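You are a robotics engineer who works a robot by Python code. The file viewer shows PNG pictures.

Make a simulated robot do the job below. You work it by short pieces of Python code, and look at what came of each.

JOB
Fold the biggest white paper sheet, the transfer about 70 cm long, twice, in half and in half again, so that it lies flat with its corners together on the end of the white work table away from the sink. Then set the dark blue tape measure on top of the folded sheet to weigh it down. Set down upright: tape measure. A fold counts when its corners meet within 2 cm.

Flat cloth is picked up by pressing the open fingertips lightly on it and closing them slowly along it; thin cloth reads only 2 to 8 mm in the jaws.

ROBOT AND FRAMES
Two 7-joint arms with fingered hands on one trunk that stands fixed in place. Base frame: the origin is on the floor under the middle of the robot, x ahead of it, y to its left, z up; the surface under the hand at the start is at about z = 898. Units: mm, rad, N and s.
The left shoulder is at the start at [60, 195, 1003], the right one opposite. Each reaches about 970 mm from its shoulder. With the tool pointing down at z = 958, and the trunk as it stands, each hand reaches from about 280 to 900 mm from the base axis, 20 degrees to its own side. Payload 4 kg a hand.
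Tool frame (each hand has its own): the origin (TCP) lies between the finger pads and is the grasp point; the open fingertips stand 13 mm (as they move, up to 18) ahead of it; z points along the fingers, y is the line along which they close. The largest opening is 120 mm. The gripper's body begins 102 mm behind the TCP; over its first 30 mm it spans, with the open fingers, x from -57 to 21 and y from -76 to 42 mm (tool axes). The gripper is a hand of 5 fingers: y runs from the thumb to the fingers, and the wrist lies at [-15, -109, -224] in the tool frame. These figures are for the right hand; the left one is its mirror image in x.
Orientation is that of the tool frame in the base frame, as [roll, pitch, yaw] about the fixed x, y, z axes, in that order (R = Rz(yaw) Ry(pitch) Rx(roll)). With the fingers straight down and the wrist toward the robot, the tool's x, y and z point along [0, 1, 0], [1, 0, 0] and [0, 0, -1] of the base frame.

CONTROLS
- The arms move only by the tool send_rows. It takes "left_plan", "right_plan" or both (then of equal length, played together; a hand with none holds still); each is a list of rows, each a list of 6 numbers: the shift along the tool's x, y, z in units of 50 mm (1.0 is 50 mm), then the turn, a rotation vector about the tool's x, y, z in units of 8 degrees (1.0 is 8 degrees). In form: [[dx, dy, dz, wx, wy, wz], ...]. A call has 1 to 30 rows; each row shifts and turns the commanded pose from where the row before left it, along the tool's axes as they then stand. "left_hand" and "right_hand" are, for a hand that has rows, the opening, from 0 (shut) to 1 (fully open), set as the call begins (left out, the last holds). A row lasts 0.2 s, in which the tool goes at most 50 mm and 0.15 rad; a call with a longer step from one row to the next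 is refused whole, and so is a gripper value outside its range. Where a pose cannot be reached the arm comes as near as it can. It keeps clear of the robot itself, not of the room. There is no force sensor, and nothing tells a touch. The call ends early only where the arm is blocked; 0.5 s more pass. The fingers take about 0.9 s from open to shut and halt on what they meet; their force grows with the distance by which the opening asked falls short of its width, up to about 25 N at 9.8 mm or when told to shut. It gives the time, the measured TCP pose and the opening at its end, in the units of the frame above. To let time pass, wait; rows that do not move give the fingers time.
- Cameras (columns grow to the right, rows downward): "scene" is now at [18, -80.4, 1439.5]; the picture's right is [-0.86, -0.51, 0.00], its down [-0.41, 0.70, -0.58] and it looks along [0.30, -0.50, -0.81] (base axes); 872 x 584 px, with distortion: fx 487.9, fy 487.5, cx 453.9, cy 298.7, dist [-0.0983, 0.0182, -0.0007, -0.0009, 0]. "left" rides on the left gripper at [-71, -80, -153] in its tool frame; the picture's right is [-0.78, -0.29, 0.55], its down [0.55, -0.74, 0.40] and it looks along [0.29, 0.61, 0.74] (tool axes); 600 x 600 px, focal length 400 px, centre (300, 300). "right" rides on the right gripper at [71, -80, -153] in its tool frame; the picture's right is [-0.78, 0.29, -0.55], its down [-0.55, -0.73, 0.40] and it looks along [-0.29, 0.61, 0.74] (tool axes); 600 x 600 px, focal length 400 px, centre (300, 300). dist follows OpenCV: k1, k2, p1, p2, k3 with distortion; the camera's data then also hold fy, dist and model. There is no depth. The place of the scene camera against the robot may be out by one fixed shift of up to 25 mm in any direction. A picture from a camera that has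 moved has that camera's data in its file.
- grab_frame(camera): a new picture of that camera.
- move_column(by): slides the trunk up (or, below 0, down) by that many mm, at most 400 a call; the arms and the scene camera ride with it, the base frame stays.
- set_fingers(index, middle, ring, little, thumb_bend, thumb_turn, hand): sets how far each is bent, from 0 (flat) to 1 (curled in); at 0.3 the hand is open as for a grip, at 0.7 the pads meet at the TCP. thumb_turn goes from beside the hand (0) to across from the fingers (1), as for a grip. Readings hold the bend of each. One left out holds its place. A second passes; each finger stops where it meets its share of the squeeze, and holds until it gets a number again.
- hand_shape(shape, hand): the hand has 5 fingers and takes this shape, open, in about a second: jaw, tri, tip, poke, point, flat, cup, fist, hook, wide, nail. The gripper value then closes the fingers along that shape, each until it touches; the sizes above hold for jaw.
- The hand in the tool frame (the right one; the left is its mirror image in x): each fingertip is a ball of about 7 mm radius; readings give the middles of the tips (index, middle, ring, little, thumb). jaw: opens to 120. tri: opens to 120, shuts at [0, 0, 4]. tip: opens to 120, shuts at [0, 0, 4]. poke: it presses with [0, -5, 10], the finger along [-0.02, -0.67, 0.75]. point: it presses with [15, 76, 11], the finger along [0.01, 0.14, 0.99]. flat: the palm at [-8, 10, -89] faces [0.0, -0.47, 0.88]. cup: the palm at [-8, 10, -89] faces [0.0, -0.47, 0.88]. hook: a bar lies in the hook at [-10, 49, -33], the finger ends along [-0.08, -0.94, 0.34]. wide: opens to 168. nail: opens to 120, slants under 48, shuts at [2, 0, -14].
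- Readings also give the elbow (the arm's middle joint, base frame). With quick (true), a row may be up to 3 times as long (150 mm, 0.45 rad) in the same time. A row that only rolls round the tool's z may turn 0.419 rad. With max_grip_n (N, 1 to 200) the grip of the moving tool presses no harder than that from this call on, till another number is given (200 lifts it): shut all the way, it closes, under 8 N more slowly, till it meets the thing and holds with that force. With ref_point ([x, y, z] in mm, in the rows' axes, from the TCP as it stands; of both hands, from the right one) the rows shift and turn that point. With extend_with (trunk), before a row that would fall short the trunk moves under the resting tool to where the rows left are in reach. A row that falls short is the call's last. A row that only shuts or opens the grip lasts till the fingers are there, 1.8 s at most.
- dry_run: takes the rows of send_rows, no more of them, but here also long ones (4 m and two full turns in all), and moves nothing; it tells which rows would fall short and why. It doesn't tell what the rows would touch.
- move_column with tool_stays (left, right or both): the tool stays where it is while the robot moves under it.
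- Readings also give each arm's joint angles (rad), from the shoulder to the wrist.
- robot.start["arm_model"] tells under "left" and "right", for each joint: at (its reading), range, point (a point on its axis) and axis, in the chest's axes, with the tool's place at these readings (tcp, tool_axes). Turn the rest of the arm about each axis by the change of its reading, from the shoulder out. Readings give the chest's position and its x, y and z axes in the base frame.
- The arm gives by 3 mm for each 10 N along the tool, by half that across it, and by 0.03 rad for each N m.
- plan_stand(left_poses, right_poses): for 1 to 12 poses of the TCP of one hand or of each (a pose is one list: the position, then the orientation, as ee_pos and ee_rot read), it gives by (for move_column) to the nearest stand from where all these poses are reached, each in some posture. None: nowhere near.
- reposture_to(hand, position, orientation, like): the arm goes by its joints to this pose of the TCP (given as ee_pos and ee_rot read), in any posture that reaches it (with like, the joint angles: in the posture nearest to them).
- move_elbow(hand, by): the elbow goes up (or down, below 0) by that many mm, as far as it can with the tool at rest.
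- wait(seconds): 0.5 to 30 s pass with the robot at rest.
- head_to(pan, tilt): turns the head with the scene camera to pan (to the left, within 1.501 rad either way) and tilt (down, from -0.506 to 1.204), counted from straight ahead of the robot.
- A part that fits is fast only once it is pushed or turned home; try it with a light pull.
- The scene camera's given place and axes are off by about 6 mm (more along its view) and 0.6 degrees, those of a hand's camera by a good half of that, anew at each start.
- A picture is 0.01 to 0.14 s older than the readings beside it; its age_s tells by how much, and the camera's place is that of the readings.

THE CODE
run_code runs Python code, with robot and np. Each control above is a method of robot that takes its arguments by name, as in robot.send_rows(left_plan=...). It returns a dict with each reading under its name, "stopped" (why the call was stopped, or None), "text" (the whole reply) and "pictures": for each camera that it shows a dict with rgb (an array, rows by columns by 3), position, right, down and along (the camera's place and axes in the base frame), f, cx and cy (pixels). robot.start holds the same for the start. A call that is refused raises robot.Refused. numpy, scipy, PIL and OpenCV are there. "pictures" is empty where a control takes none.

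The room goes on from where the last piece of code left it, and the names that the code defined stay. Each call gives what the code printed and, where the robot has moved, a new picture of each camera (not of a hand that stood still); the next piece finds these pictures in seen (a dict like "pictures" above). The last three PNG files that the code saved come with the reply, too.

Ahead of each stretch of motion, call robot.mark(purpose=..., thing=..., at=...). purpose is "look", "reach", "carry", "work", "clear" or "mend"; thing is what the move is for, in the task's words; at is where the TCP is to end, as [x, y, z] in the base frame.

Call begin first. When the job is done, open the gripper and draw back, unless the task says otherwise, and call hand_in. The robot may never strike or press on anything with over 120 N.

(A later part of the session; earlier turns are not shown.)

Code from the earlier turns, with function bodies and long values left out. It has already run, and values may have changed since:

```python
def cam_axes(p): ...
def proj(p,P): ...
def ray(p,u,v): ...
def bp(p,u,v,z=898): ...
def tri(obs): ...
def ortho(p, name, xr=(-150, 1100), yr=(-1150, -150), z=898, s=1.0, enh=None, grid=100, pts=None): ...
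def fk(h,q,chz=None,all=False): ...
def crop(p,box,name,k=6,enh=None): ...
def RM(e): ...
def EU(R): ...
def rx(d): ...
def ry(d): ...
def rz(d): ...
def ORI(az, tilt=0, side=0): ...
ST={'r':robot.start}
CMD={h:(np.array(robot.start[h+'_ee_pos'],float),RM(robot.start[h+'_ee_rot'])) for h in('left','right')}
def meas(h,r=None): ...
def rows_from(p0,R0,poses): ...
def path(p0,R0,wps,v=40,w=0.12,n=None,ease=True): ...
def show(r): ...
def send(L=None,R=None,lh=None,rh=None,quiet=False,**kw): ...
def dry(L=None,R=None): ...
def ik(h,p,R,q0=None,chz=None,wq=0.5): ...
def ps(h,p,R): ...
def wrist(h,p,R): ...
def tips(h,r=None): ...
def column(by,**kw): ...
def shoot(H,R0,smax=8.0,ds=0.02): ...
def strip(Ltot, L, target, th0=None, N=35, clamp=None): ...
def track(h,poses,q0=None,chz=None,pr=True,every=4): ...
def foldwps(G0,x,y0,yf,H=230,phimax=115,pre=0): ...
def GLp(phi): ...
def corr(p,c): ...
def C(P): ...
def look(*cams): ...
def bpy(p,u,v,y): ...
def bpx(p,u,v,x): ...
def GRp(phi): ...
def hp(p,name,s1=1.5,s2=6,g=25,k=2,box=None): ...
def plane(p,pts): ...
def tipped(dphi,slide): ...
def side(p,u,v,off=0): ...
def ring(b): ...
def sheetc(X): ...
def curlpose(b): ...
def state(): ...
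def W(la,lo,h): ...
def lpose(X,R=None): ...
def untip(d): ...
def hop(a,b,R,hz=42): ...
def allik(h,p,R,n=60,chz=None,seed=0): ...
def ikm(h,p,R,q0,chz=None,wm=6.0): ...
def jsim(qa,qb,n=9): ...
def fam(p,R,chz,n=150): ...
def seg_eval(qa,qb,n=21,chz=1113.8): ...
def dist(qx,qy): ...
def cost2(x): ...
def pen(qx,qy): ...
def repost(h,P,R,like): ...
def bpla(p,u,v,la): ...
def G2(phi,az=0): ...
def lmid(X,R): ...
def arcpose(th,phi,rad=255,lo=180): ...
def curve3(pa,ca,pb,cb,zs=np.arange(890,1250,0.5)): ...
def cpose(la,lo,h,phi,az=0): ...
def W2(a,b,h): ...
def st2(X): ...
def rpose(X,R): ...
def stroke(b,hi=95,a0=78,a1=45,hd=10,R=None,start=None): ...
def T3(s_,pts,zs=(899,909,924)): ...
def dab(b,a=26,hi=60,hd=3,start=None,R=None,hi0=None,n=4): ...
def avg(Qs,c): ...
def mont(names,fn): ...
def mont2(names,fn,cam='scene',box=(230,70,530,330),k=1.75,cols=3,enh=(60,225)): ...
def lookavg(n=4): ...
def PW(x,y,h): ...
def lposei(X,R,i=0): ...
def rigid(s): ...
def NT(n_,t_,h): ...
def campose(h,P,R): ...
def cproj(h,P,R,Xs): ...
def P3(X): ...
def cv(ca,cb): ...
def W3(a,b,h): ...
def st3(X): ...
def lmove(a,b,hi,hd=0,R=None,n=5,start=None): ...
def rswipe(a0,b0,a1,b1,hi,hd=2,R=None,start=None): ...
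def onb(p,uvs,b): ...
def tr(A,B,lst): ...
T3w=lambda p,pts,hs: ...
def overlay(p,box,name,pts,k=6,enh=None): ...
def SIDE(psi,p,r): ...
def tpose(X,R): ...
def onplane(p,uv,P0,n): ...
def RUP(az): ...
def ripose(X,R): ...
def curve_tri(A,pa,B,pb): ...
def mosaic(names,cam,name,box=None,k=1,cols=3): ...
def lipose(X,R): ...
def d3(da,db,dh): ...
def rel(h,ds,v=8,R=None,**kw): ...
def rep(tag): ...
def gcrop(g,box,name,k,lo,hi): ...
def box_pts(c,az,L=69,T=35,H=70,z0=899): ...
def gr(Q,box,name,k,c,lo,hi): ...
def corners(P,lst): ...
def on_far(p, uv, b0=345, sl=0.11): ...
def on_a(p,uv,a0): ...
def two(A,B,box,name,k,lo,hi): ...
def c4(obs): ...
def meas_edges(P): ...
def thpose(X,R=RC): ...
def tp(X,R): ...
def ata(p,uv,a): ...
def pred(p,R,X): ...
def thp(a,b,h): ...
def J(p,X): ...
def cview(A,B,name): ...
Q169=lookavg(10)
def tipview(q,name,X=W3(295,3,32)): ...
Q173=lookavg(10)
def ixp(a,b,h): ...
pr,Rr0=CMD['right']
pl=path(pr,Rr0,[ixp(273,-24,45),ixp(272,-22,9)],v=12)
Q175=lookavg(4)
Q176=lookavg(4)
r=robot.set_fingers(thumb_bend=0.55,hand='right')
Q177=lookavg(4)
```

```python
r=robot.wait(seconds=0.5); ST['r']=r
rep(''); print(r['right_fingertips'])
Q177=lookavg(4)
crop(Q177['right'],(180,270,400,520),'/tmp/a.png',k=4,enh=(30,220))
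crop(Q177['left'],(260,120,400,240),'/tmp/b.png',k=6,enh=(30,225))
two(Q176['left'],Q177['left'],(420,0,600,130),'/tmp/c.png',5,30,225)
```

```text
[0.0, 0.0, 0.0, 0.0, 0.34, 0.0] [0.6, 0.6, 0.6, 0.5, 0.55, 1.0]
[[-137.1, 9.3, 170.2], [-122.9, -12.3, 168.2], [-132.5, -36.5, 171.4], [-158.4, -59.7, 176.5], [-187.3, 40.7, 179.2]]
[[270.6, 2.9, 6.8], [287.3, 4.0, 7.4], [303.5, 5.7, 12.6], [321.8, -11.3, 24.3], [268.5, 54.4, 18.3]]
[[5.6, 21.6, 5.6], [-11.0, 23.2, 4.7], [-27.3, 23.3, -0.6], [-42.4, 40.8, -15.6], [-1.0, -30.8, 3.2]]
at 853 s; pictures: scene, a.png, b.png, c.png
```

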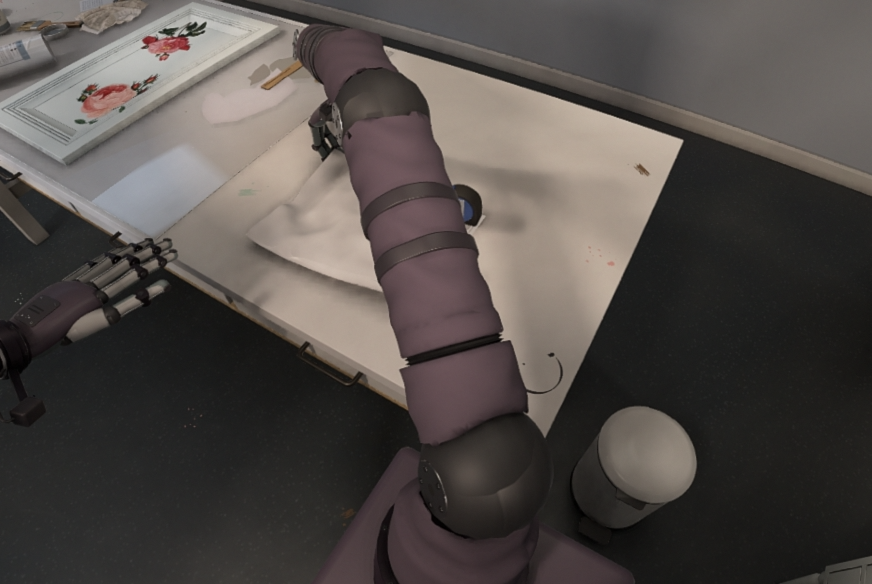

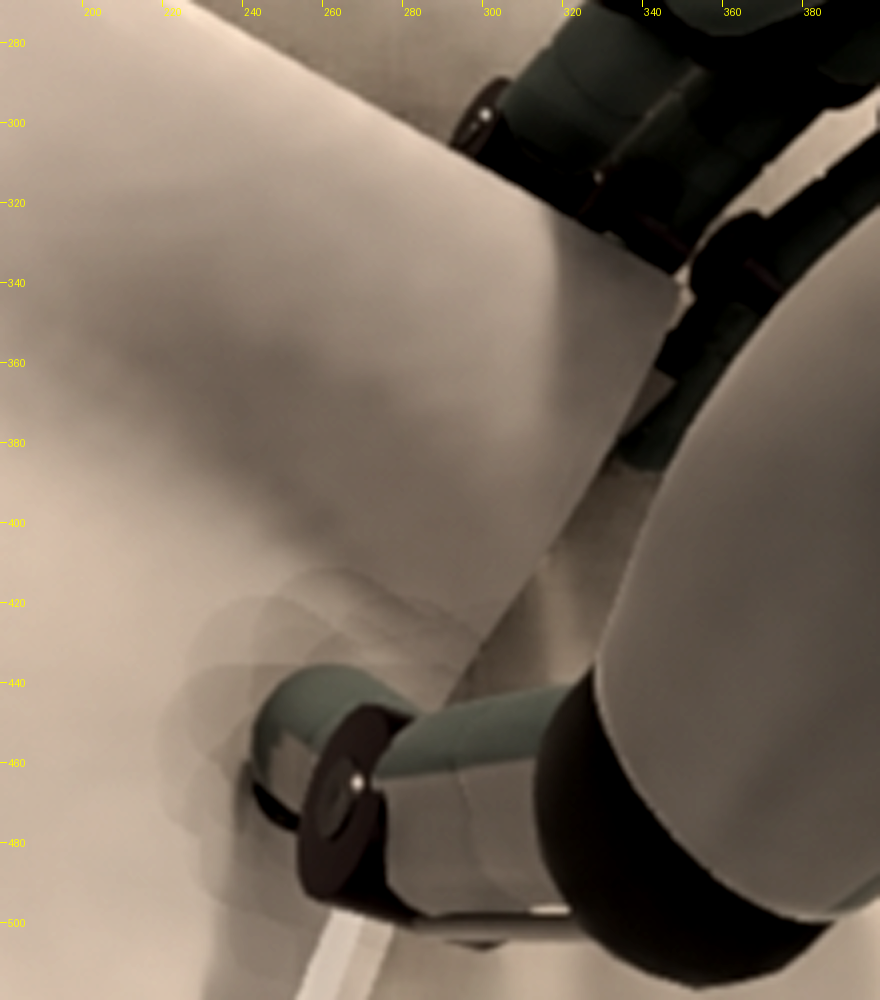

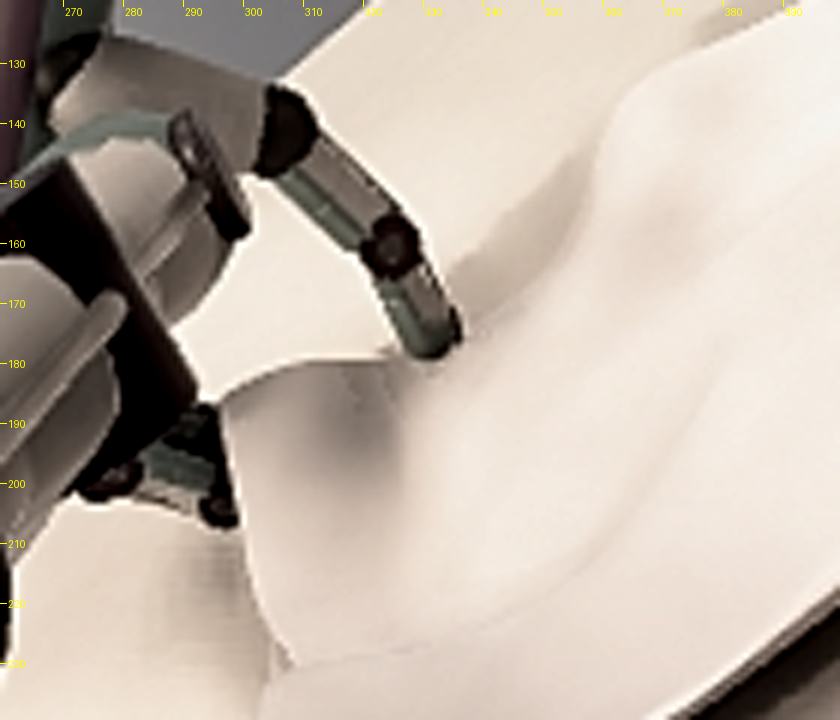

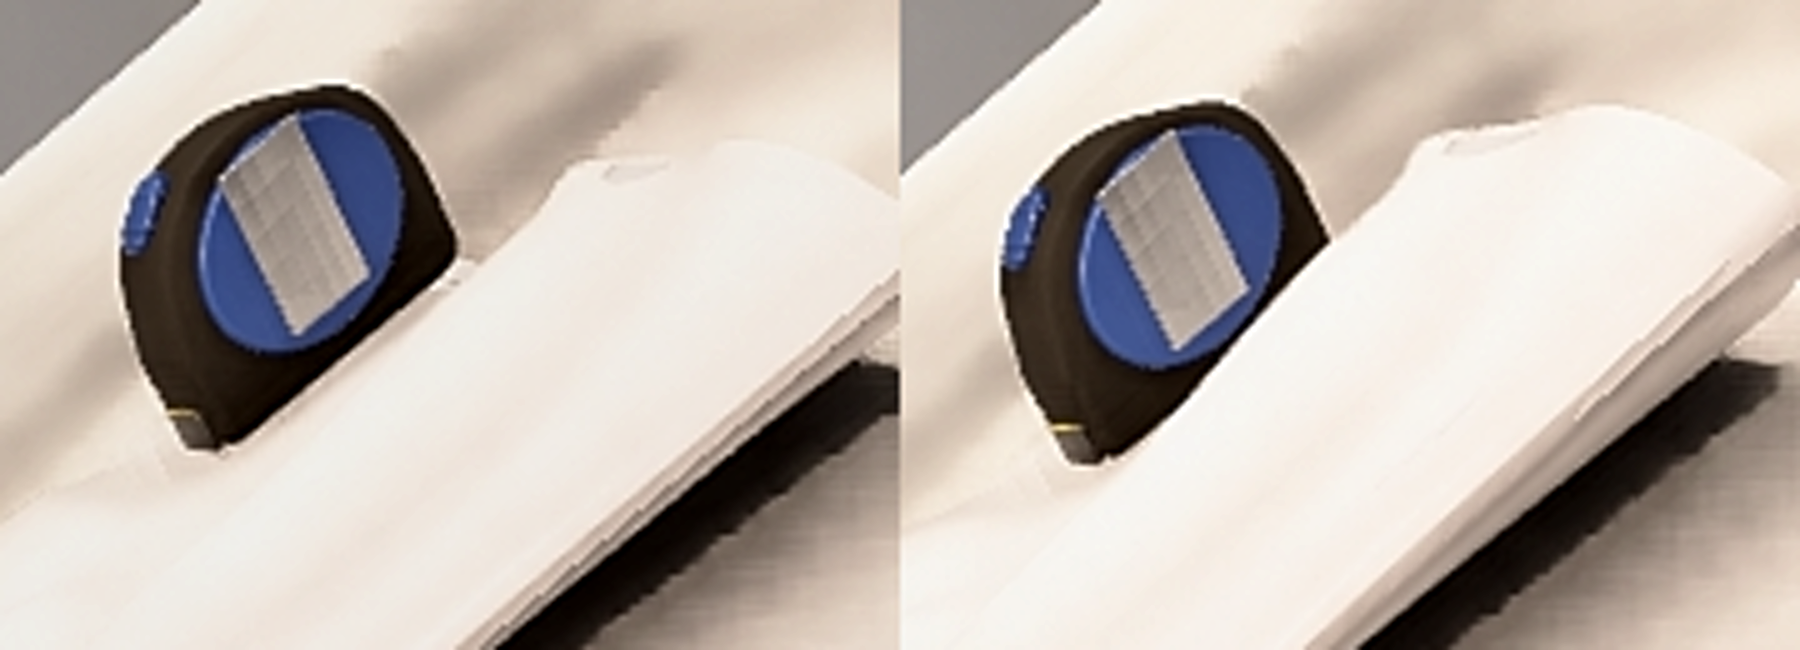

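```python
r=robot.set_fingers(thumb_bend=0.68,hand='right'); ST['r']=r
r=robot.wait(seconds=0.7); ST['r']=r
rep(''); print(r['right_fingertips'])
Q178=lookavg(4)
crop(Q178['right'],(180,270,400,520),'/tmp/a.png',k=4,enh=(30,220))
crop(Q178['left'],(260,120,400,240),'/tmp/b.png',k=6,enh=(30,225))
two(Q177['left'],Q178['left'],(420,0,600,130),'/tmp/c.png',5,30,225)
```

```text
[0.0, 0.0, 0.0, 0.0, 0.34, 0.0] [0.6, 0.6, 0.6, 0.5, 0.67, 1.0]
[[-137.1, 9.3, 170.2], [-122.9, -12.3, 168.2], [-132.5, -36.5, 171.4], [-158.4, -59.7, 176.5], [-187.3, 40.7, 179.2]]
[[270.7, 3.0, 6.7], [287.4, 4.1, 7.3], [303.6, 5.8, 12.5], [321.9, -11.2, 24.2], [269.0, 35.2, 13.9]]
[[5.6, 21.6, 5.6], [-11.0, 23.2, 4.7], [-27.3, 23.3, -0.6], [-42.4, 40.8, -15.6], [1.8, -11.2, 4.1]]
at 855 s; pictures: scene, right, a.png, b.png, c.png
```

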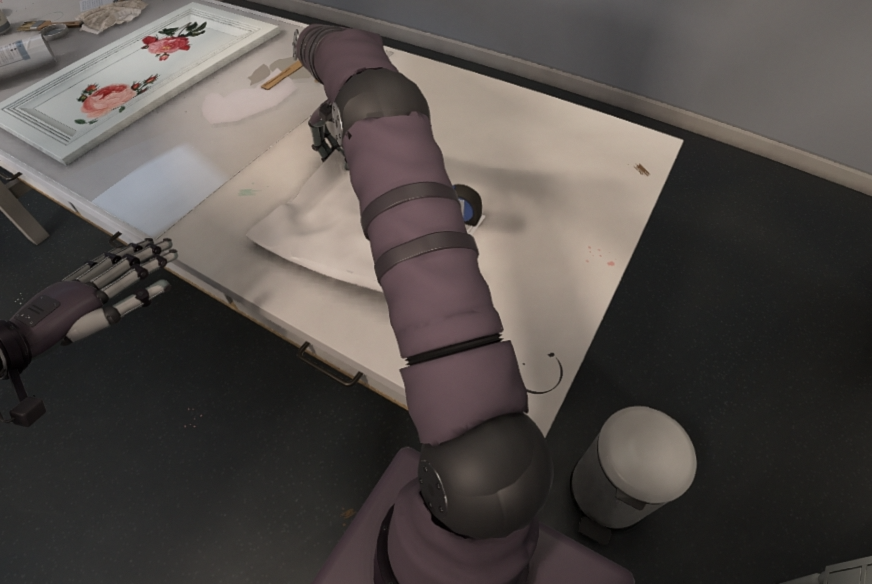

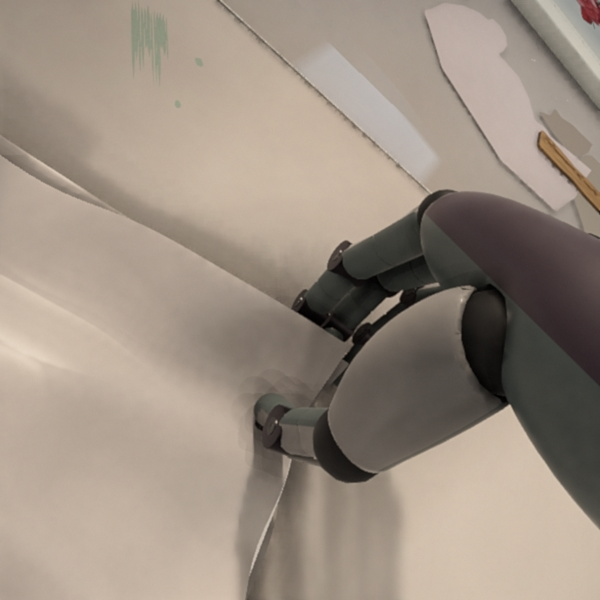

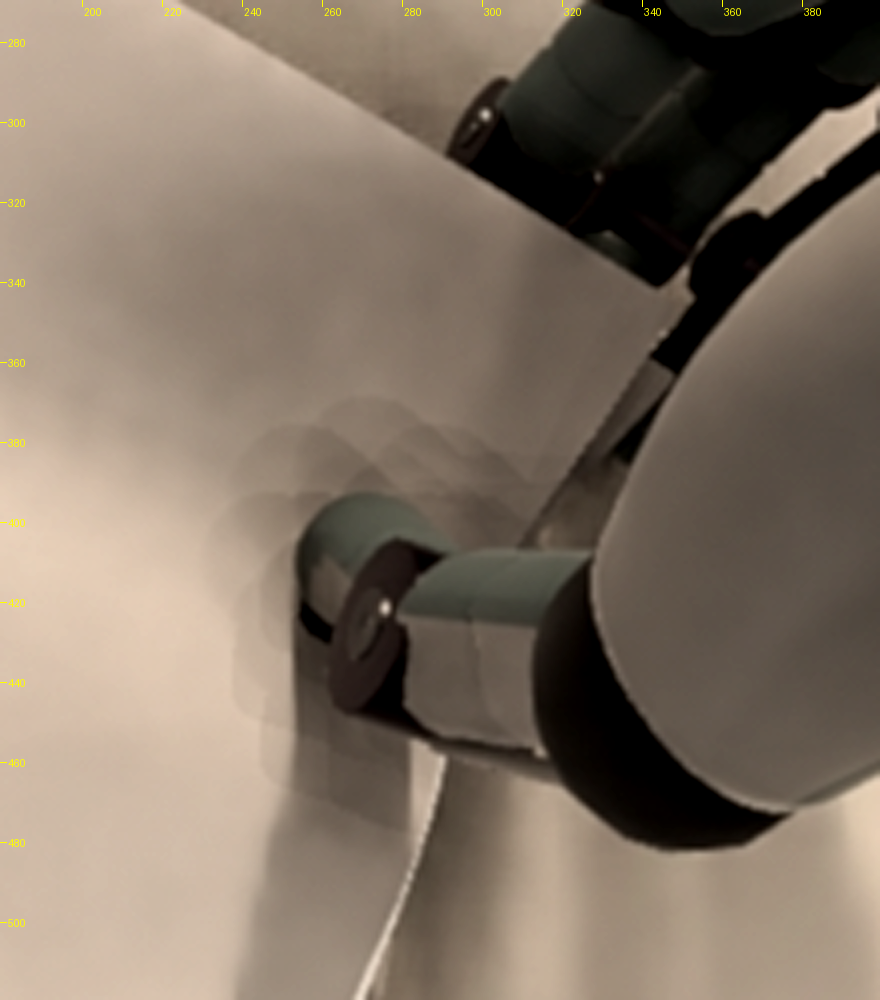

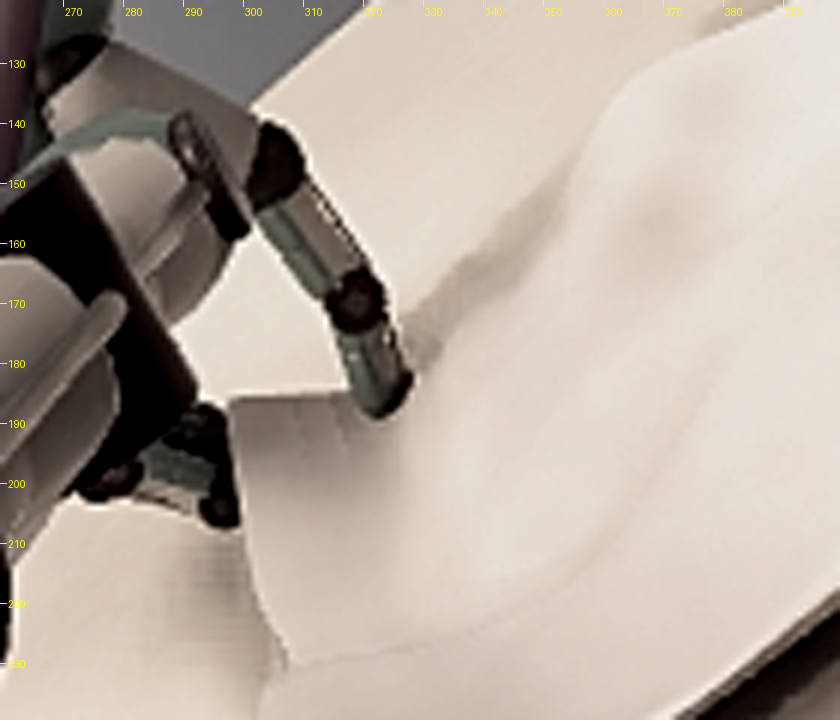

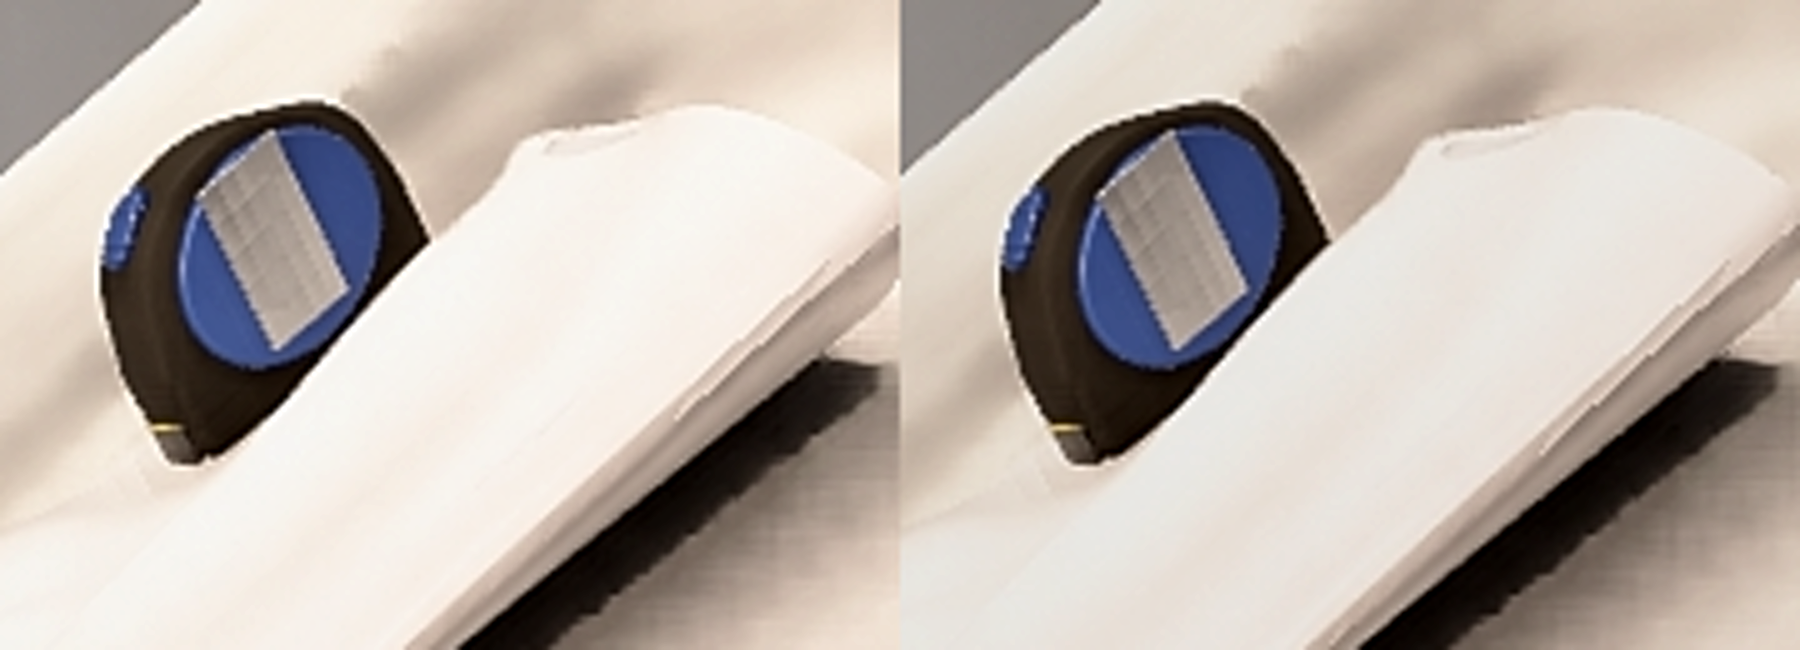

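```python
r=robot.set_fingers(thumb_bend=0.755,hand='right'); ST['r']=r
rep(''); print(r['right_fingertips'])
Q179=lookavg(4)
crop(Q179['right'],(220,290,380,460),'/tmp/a.png',k=6,enh=(30,200))
crop(Q179['left'],(270,140,370,230),'/tmp/b.png',k=9,enh=(30,225))
```

```text
[0.0, 0.0, 0.0, 0.0, 0.34, 0.0] [0.59, 0.6, 0.6, 0.5, 0.74, 1.0]
[[-137.1, 9.4, 170.2], [-122.9, -12.2, 168.2], [-132.5, -36.4, 171.4], [-158.5, -59.6, 176.5], [-187.3, 40.8, 179.2]]
[[270.4, 0.8, 7.1], [287.4, 4.4, 7.7], [303.6, 6.2, 12.9], [321.9, -10.8, 24.6], [269.2, 25.1, 16.7]]
[[6.4, 24.0, 5.2], [-11.0, 23.2, 4.7], [-27.3, 23.3, -0.6], [-42.4, 40.8, -15.6], [3.4, -1.5, 0.0]]
at 856 s; pictures: scene, right, a.png, b.png
```

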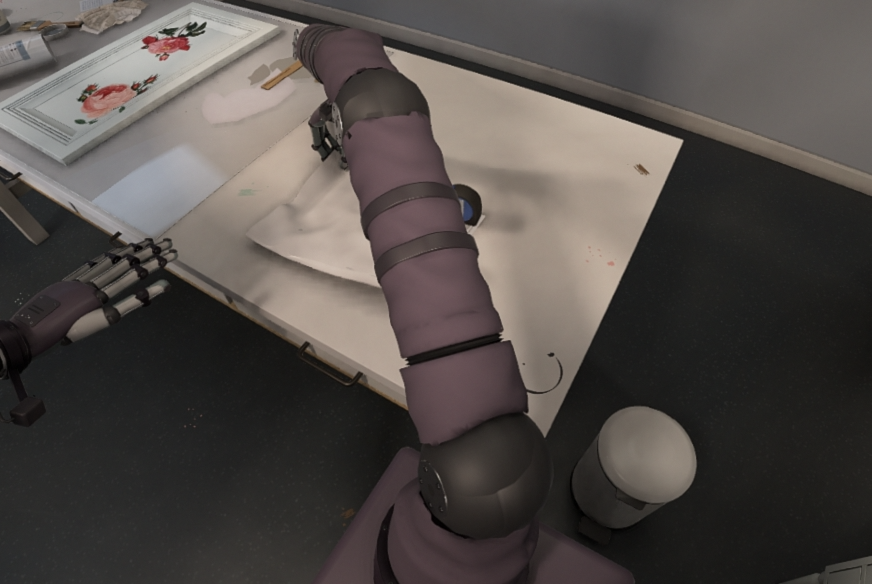

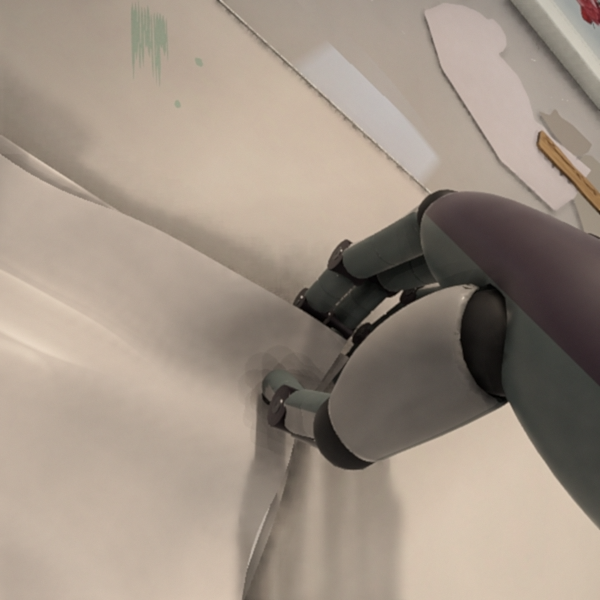

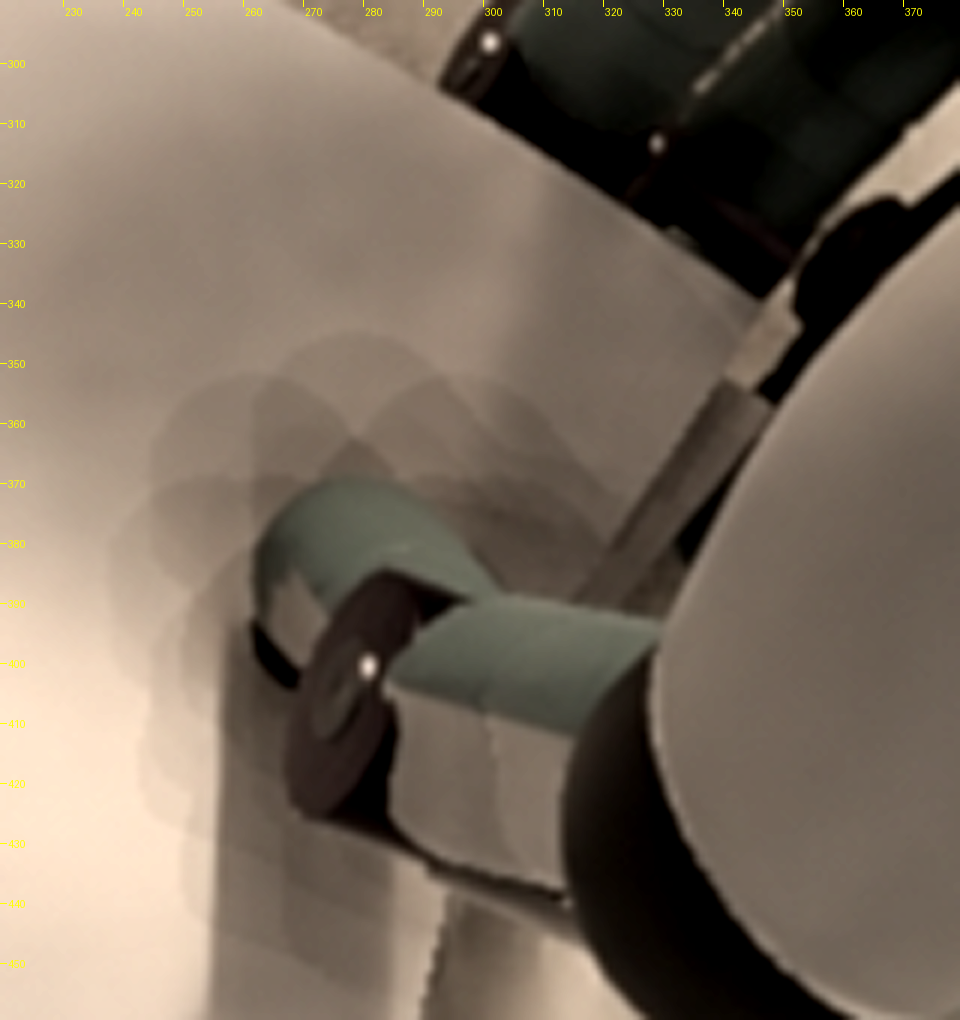

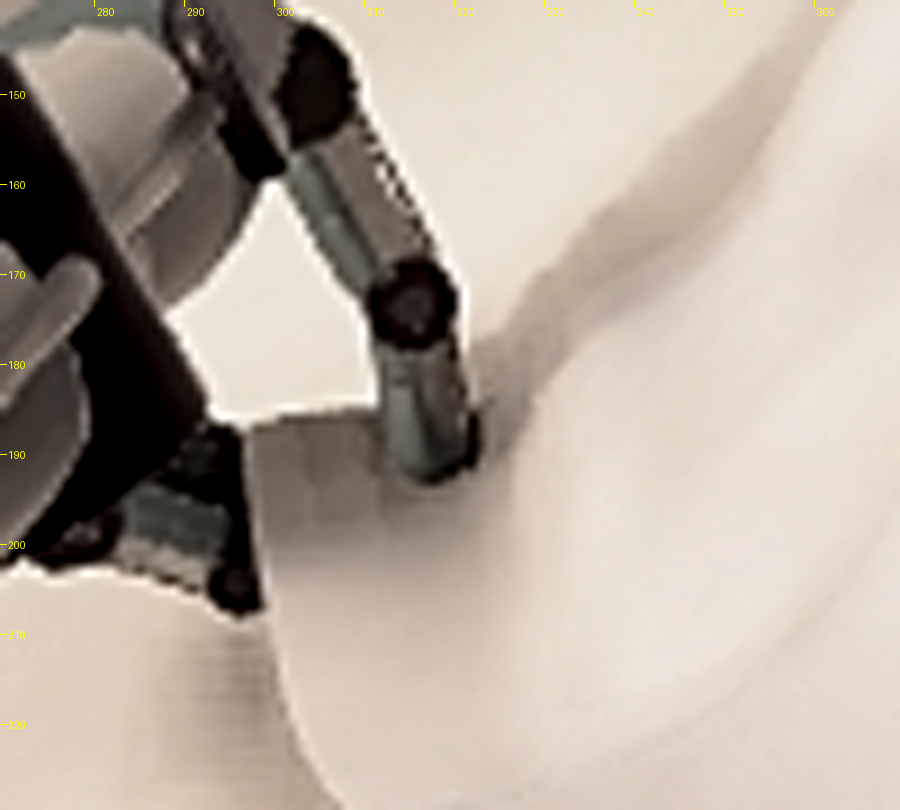

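```python
pr,Rr0=CMD['right']
robot.mark(purpose='clear',thing='white paper sheet',at=(pr+d3(0,0,95)).tolist())
r=send(R=[(pr+d3(0,0,5),Rr0)],quiet=True)
pl=[(pr+d3(0,-2,10),Rr0),(pr+d3(0,-4,18),Rr0),(pr+d3(0,-5,32),Rr0),(pr+d3(0,-5,55),Rr0),(pr+d3(0,-3,80),ORI(-3,-8)),(pr+d3(0,0,100),ORI(-8,-6))]
print(dry(R=pl)[:60])
r=send(R=pl,rh=0.45); rep('')
Q180=lookavg(6)
two(Q173['left'],Q180['left'],(280,100,420,230),'/tmp/a.png',6,120,225)
```

```text
every row is in reach
right fingertips at the last pose, as 
left [ 560.3 -144.7 1002.6] [ 2.768 -0.028  0.104] w 0.0 err [0.3 5.3 2.6] 0.4 q [ 0.31  0.91  1.01  1.83 -0.44  0.35 -0.8 ] elb [ 347.  319. 1295.]
right [ 613.5 -648.3 1013.9] [-3.039 -0.005  1.432] w 53.8 err [-1.  -0.7 -0.3] 0.3 q [ 0.45  0.7  -0.28  0.91  0.23  0.87 -0.65] elb [ 284. -394. 1316.]
clock 858.4 chest [3.6, -1.5, 1124.6] stopped None
 [0.0, 0.0, 0.0, 0.0, 0.34, 0.0] [0.52, 0.52, 0.52, 0.52, 0.52, 1.0]
[[-137.0, 9.3, 170.0], [-122.7, -12.4, 168.0], [-132.4, -36.6, 171.2], [-158.3, -59.8, 176.3], [-187.2, 40.7, 179.0]]
[[274.8, -9.5, 106.9], [291.2, -4.6, 106.4], [306.5, 0.5, 111.0], [322.6, 0.4, 125.2], [259.6, 57.3, 114.0]]
at 858 s; pictures: scene, right, a.png
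```

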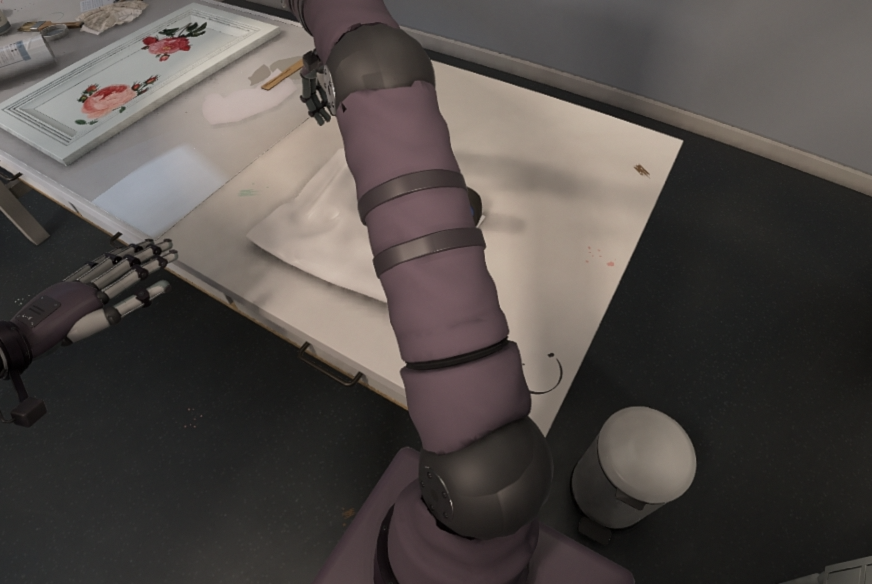

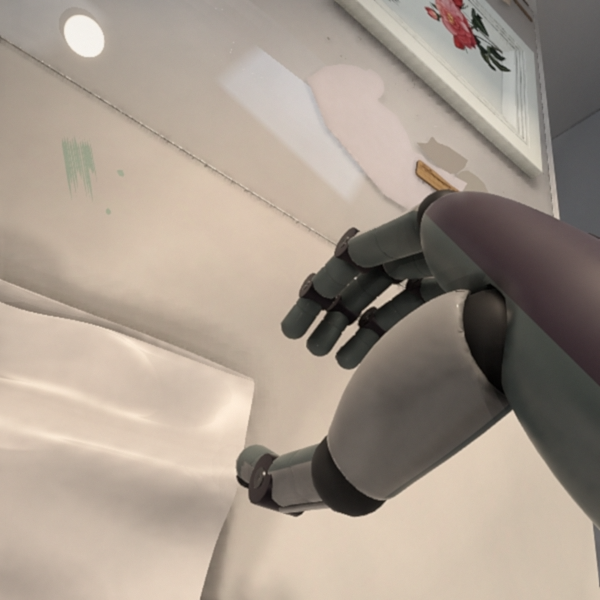

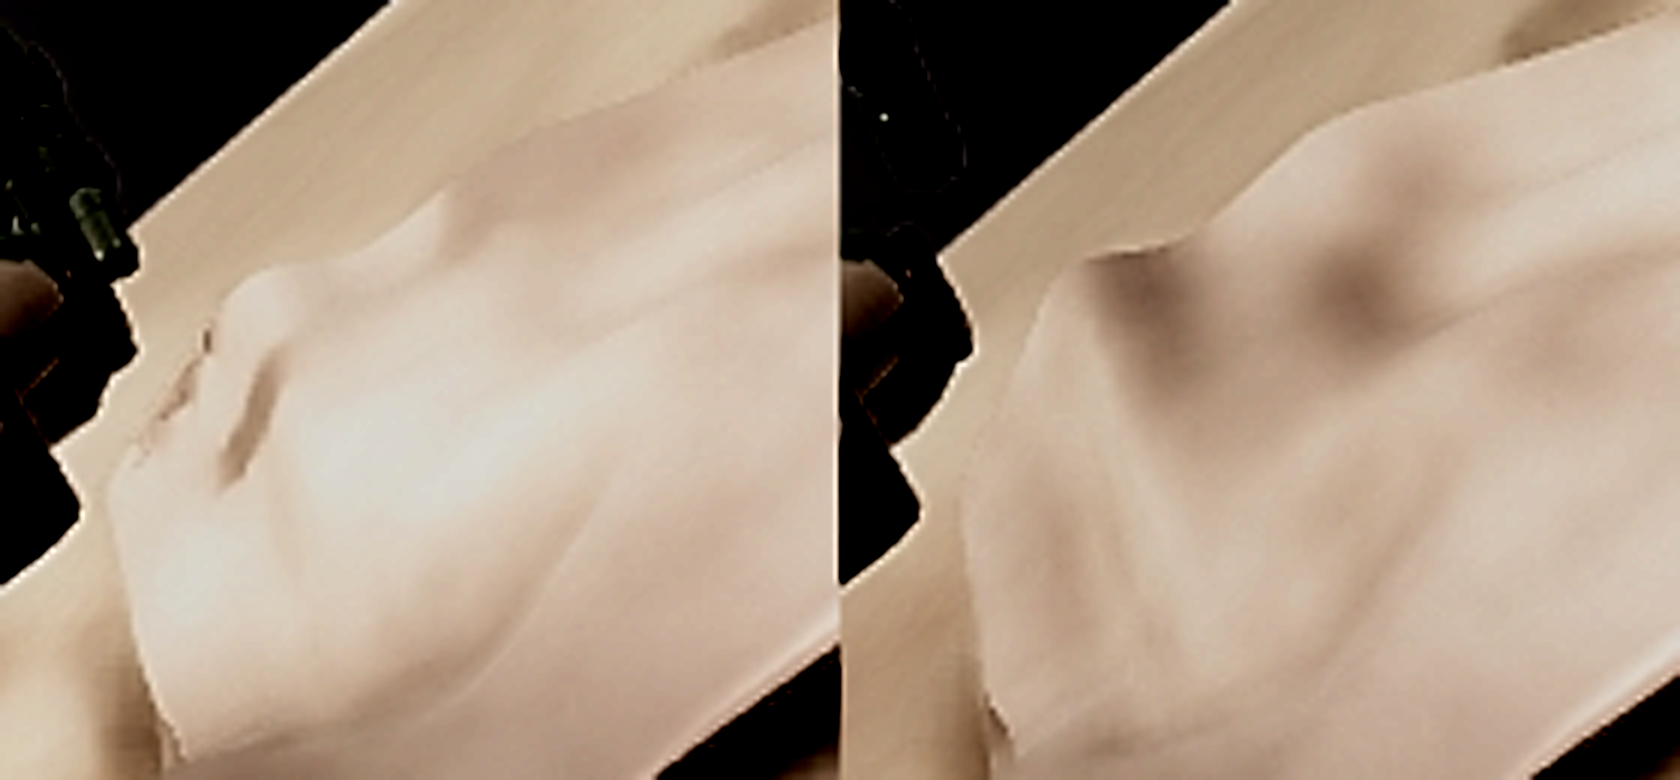

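```python
Q180=lookavg(10)
tipview(Q180,'/tmp/b.png',X=W3(288,3,30))
crop(Q180['right'],(0,270,280,420),'/tmp/a.png',k=5,enh=(130,215))
tr(Q180['right'],Q180['left'],[('top tip',(253.5,377),(300.7,184))])
```

```text
[[ 1.37 -0.2   0.62]
 [ 0.29  1.49 -0.25]] old gap would show as [  4.3 -13. ]
top tip [288.1   5.1  33.6] [[-1.6, 6.5], [-2.3, 1.2]]
at 858 s; pictures: b.png, a.png
```

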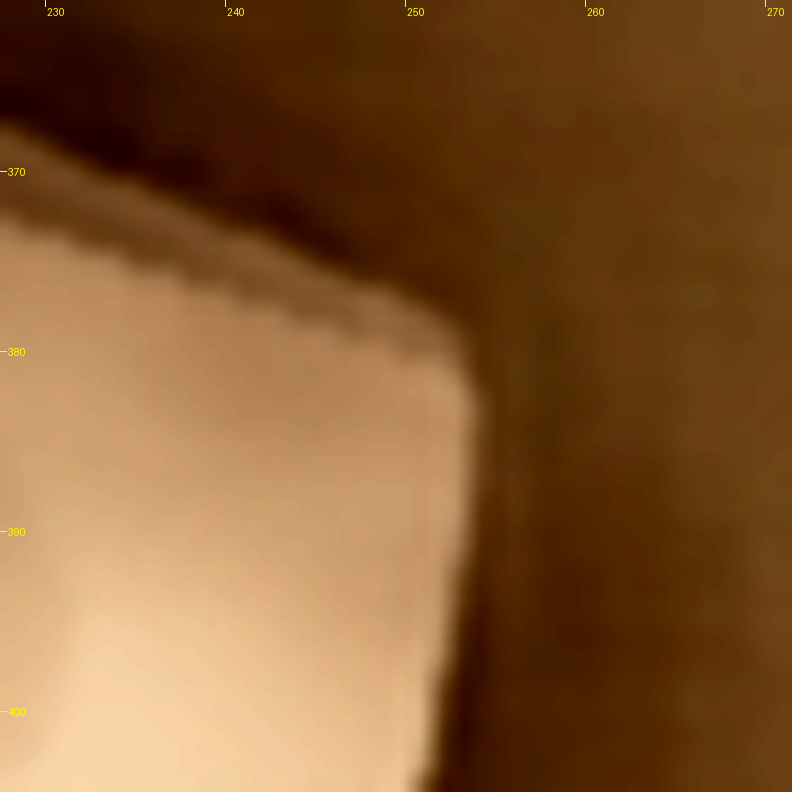

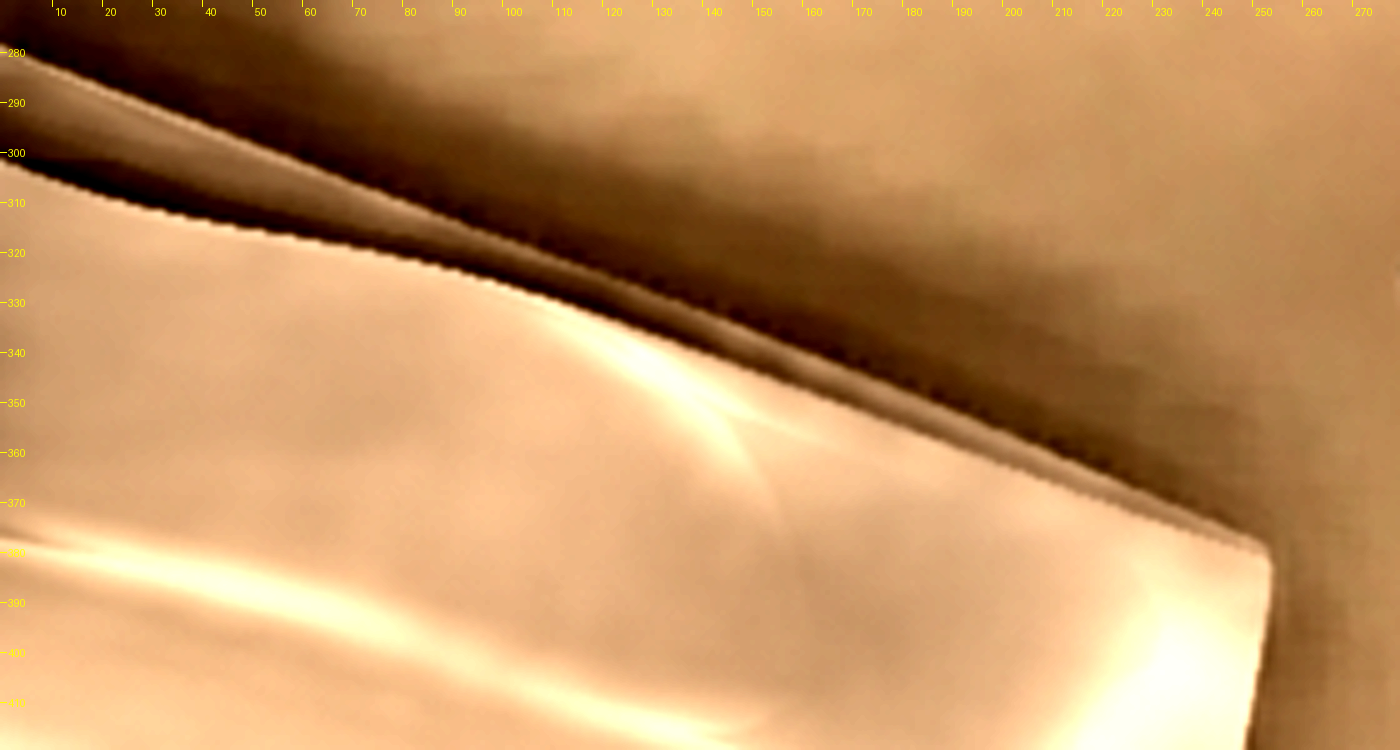

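```python
pr,Rr0=CMD['right']
endR=(W3(365,440,135),ORI(0))
plR=path(pr,Rr0,[(W3(285,110,150),ORI(-6,-3)),(W3(325,300,160),ORI(-2)),endR],v=42,w=0.11)
t=dry(R=plR); print(len(plR),t[:60])
if 'every row' in t:
    robot.mark(purpose='clear',thing='white paper sheet',at=endR[0].tolist())
    r=send(R=plR,rh=1.0); rep('')
    Q181=lookavg(10)
    two(Q169['right'],Q181['right'],(222,12,267,67),'/tmp/a.png',17,60,225)
    two(Q169['right'],Q181['right'],(45,200,120,265),'/tmp/b.png',11,110,215)
    crop(Q181['scene'],(235,110,510,340),'/tmp/c.png',k=4,enh=(30,220))
```

```text
12 every row is in reach
right fingertips at the last pose, as 
left [ 560.1 -144.6 1002.8] [ 2.768 -0.028  0.104] w 0.0 err [0.1 5.4 2.8] 0.4 q [ 0.31  0.92  1.01  1.83 -0.44  0.36 -0.8 ] elb [ 348.  321. 1296.]
right [ 219.9 -815.6 1036. ] [3.138 0.    1.569] w 112.1 err [-0.2 -1.7  2. ] 0.2 q [ 1.29  0.5  -0.18  0.93  0.7   1.33 -1.58] elb [ 109. -478. 1333.]
clock 861.2 chest [1.1, -2.0, 1124.9] stopped None
 [0.0, 0.0, 0.0, 0.0, 0.34, 0.0] [0.3, 0.3, 0.3, 0.31, 0.35, 0.99]
[[-137.1, 9.4, 170.2], [-122.9, -12.2, 168.2], [-132.5, -36.4, 171.4], [-158.5, -59.6, 176.5], [-187.3, 40.8, 179.2]]
[[372.6, 373.6, 132.2], [389.7, 376.7, 132.3], [405.9, 378.9, 136.5], [420.8, 381.9, 153.9], [355.2, 506.5, 136.0]]
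at 865 s; pictures: scene, right, a.png, b.png, c.png
```

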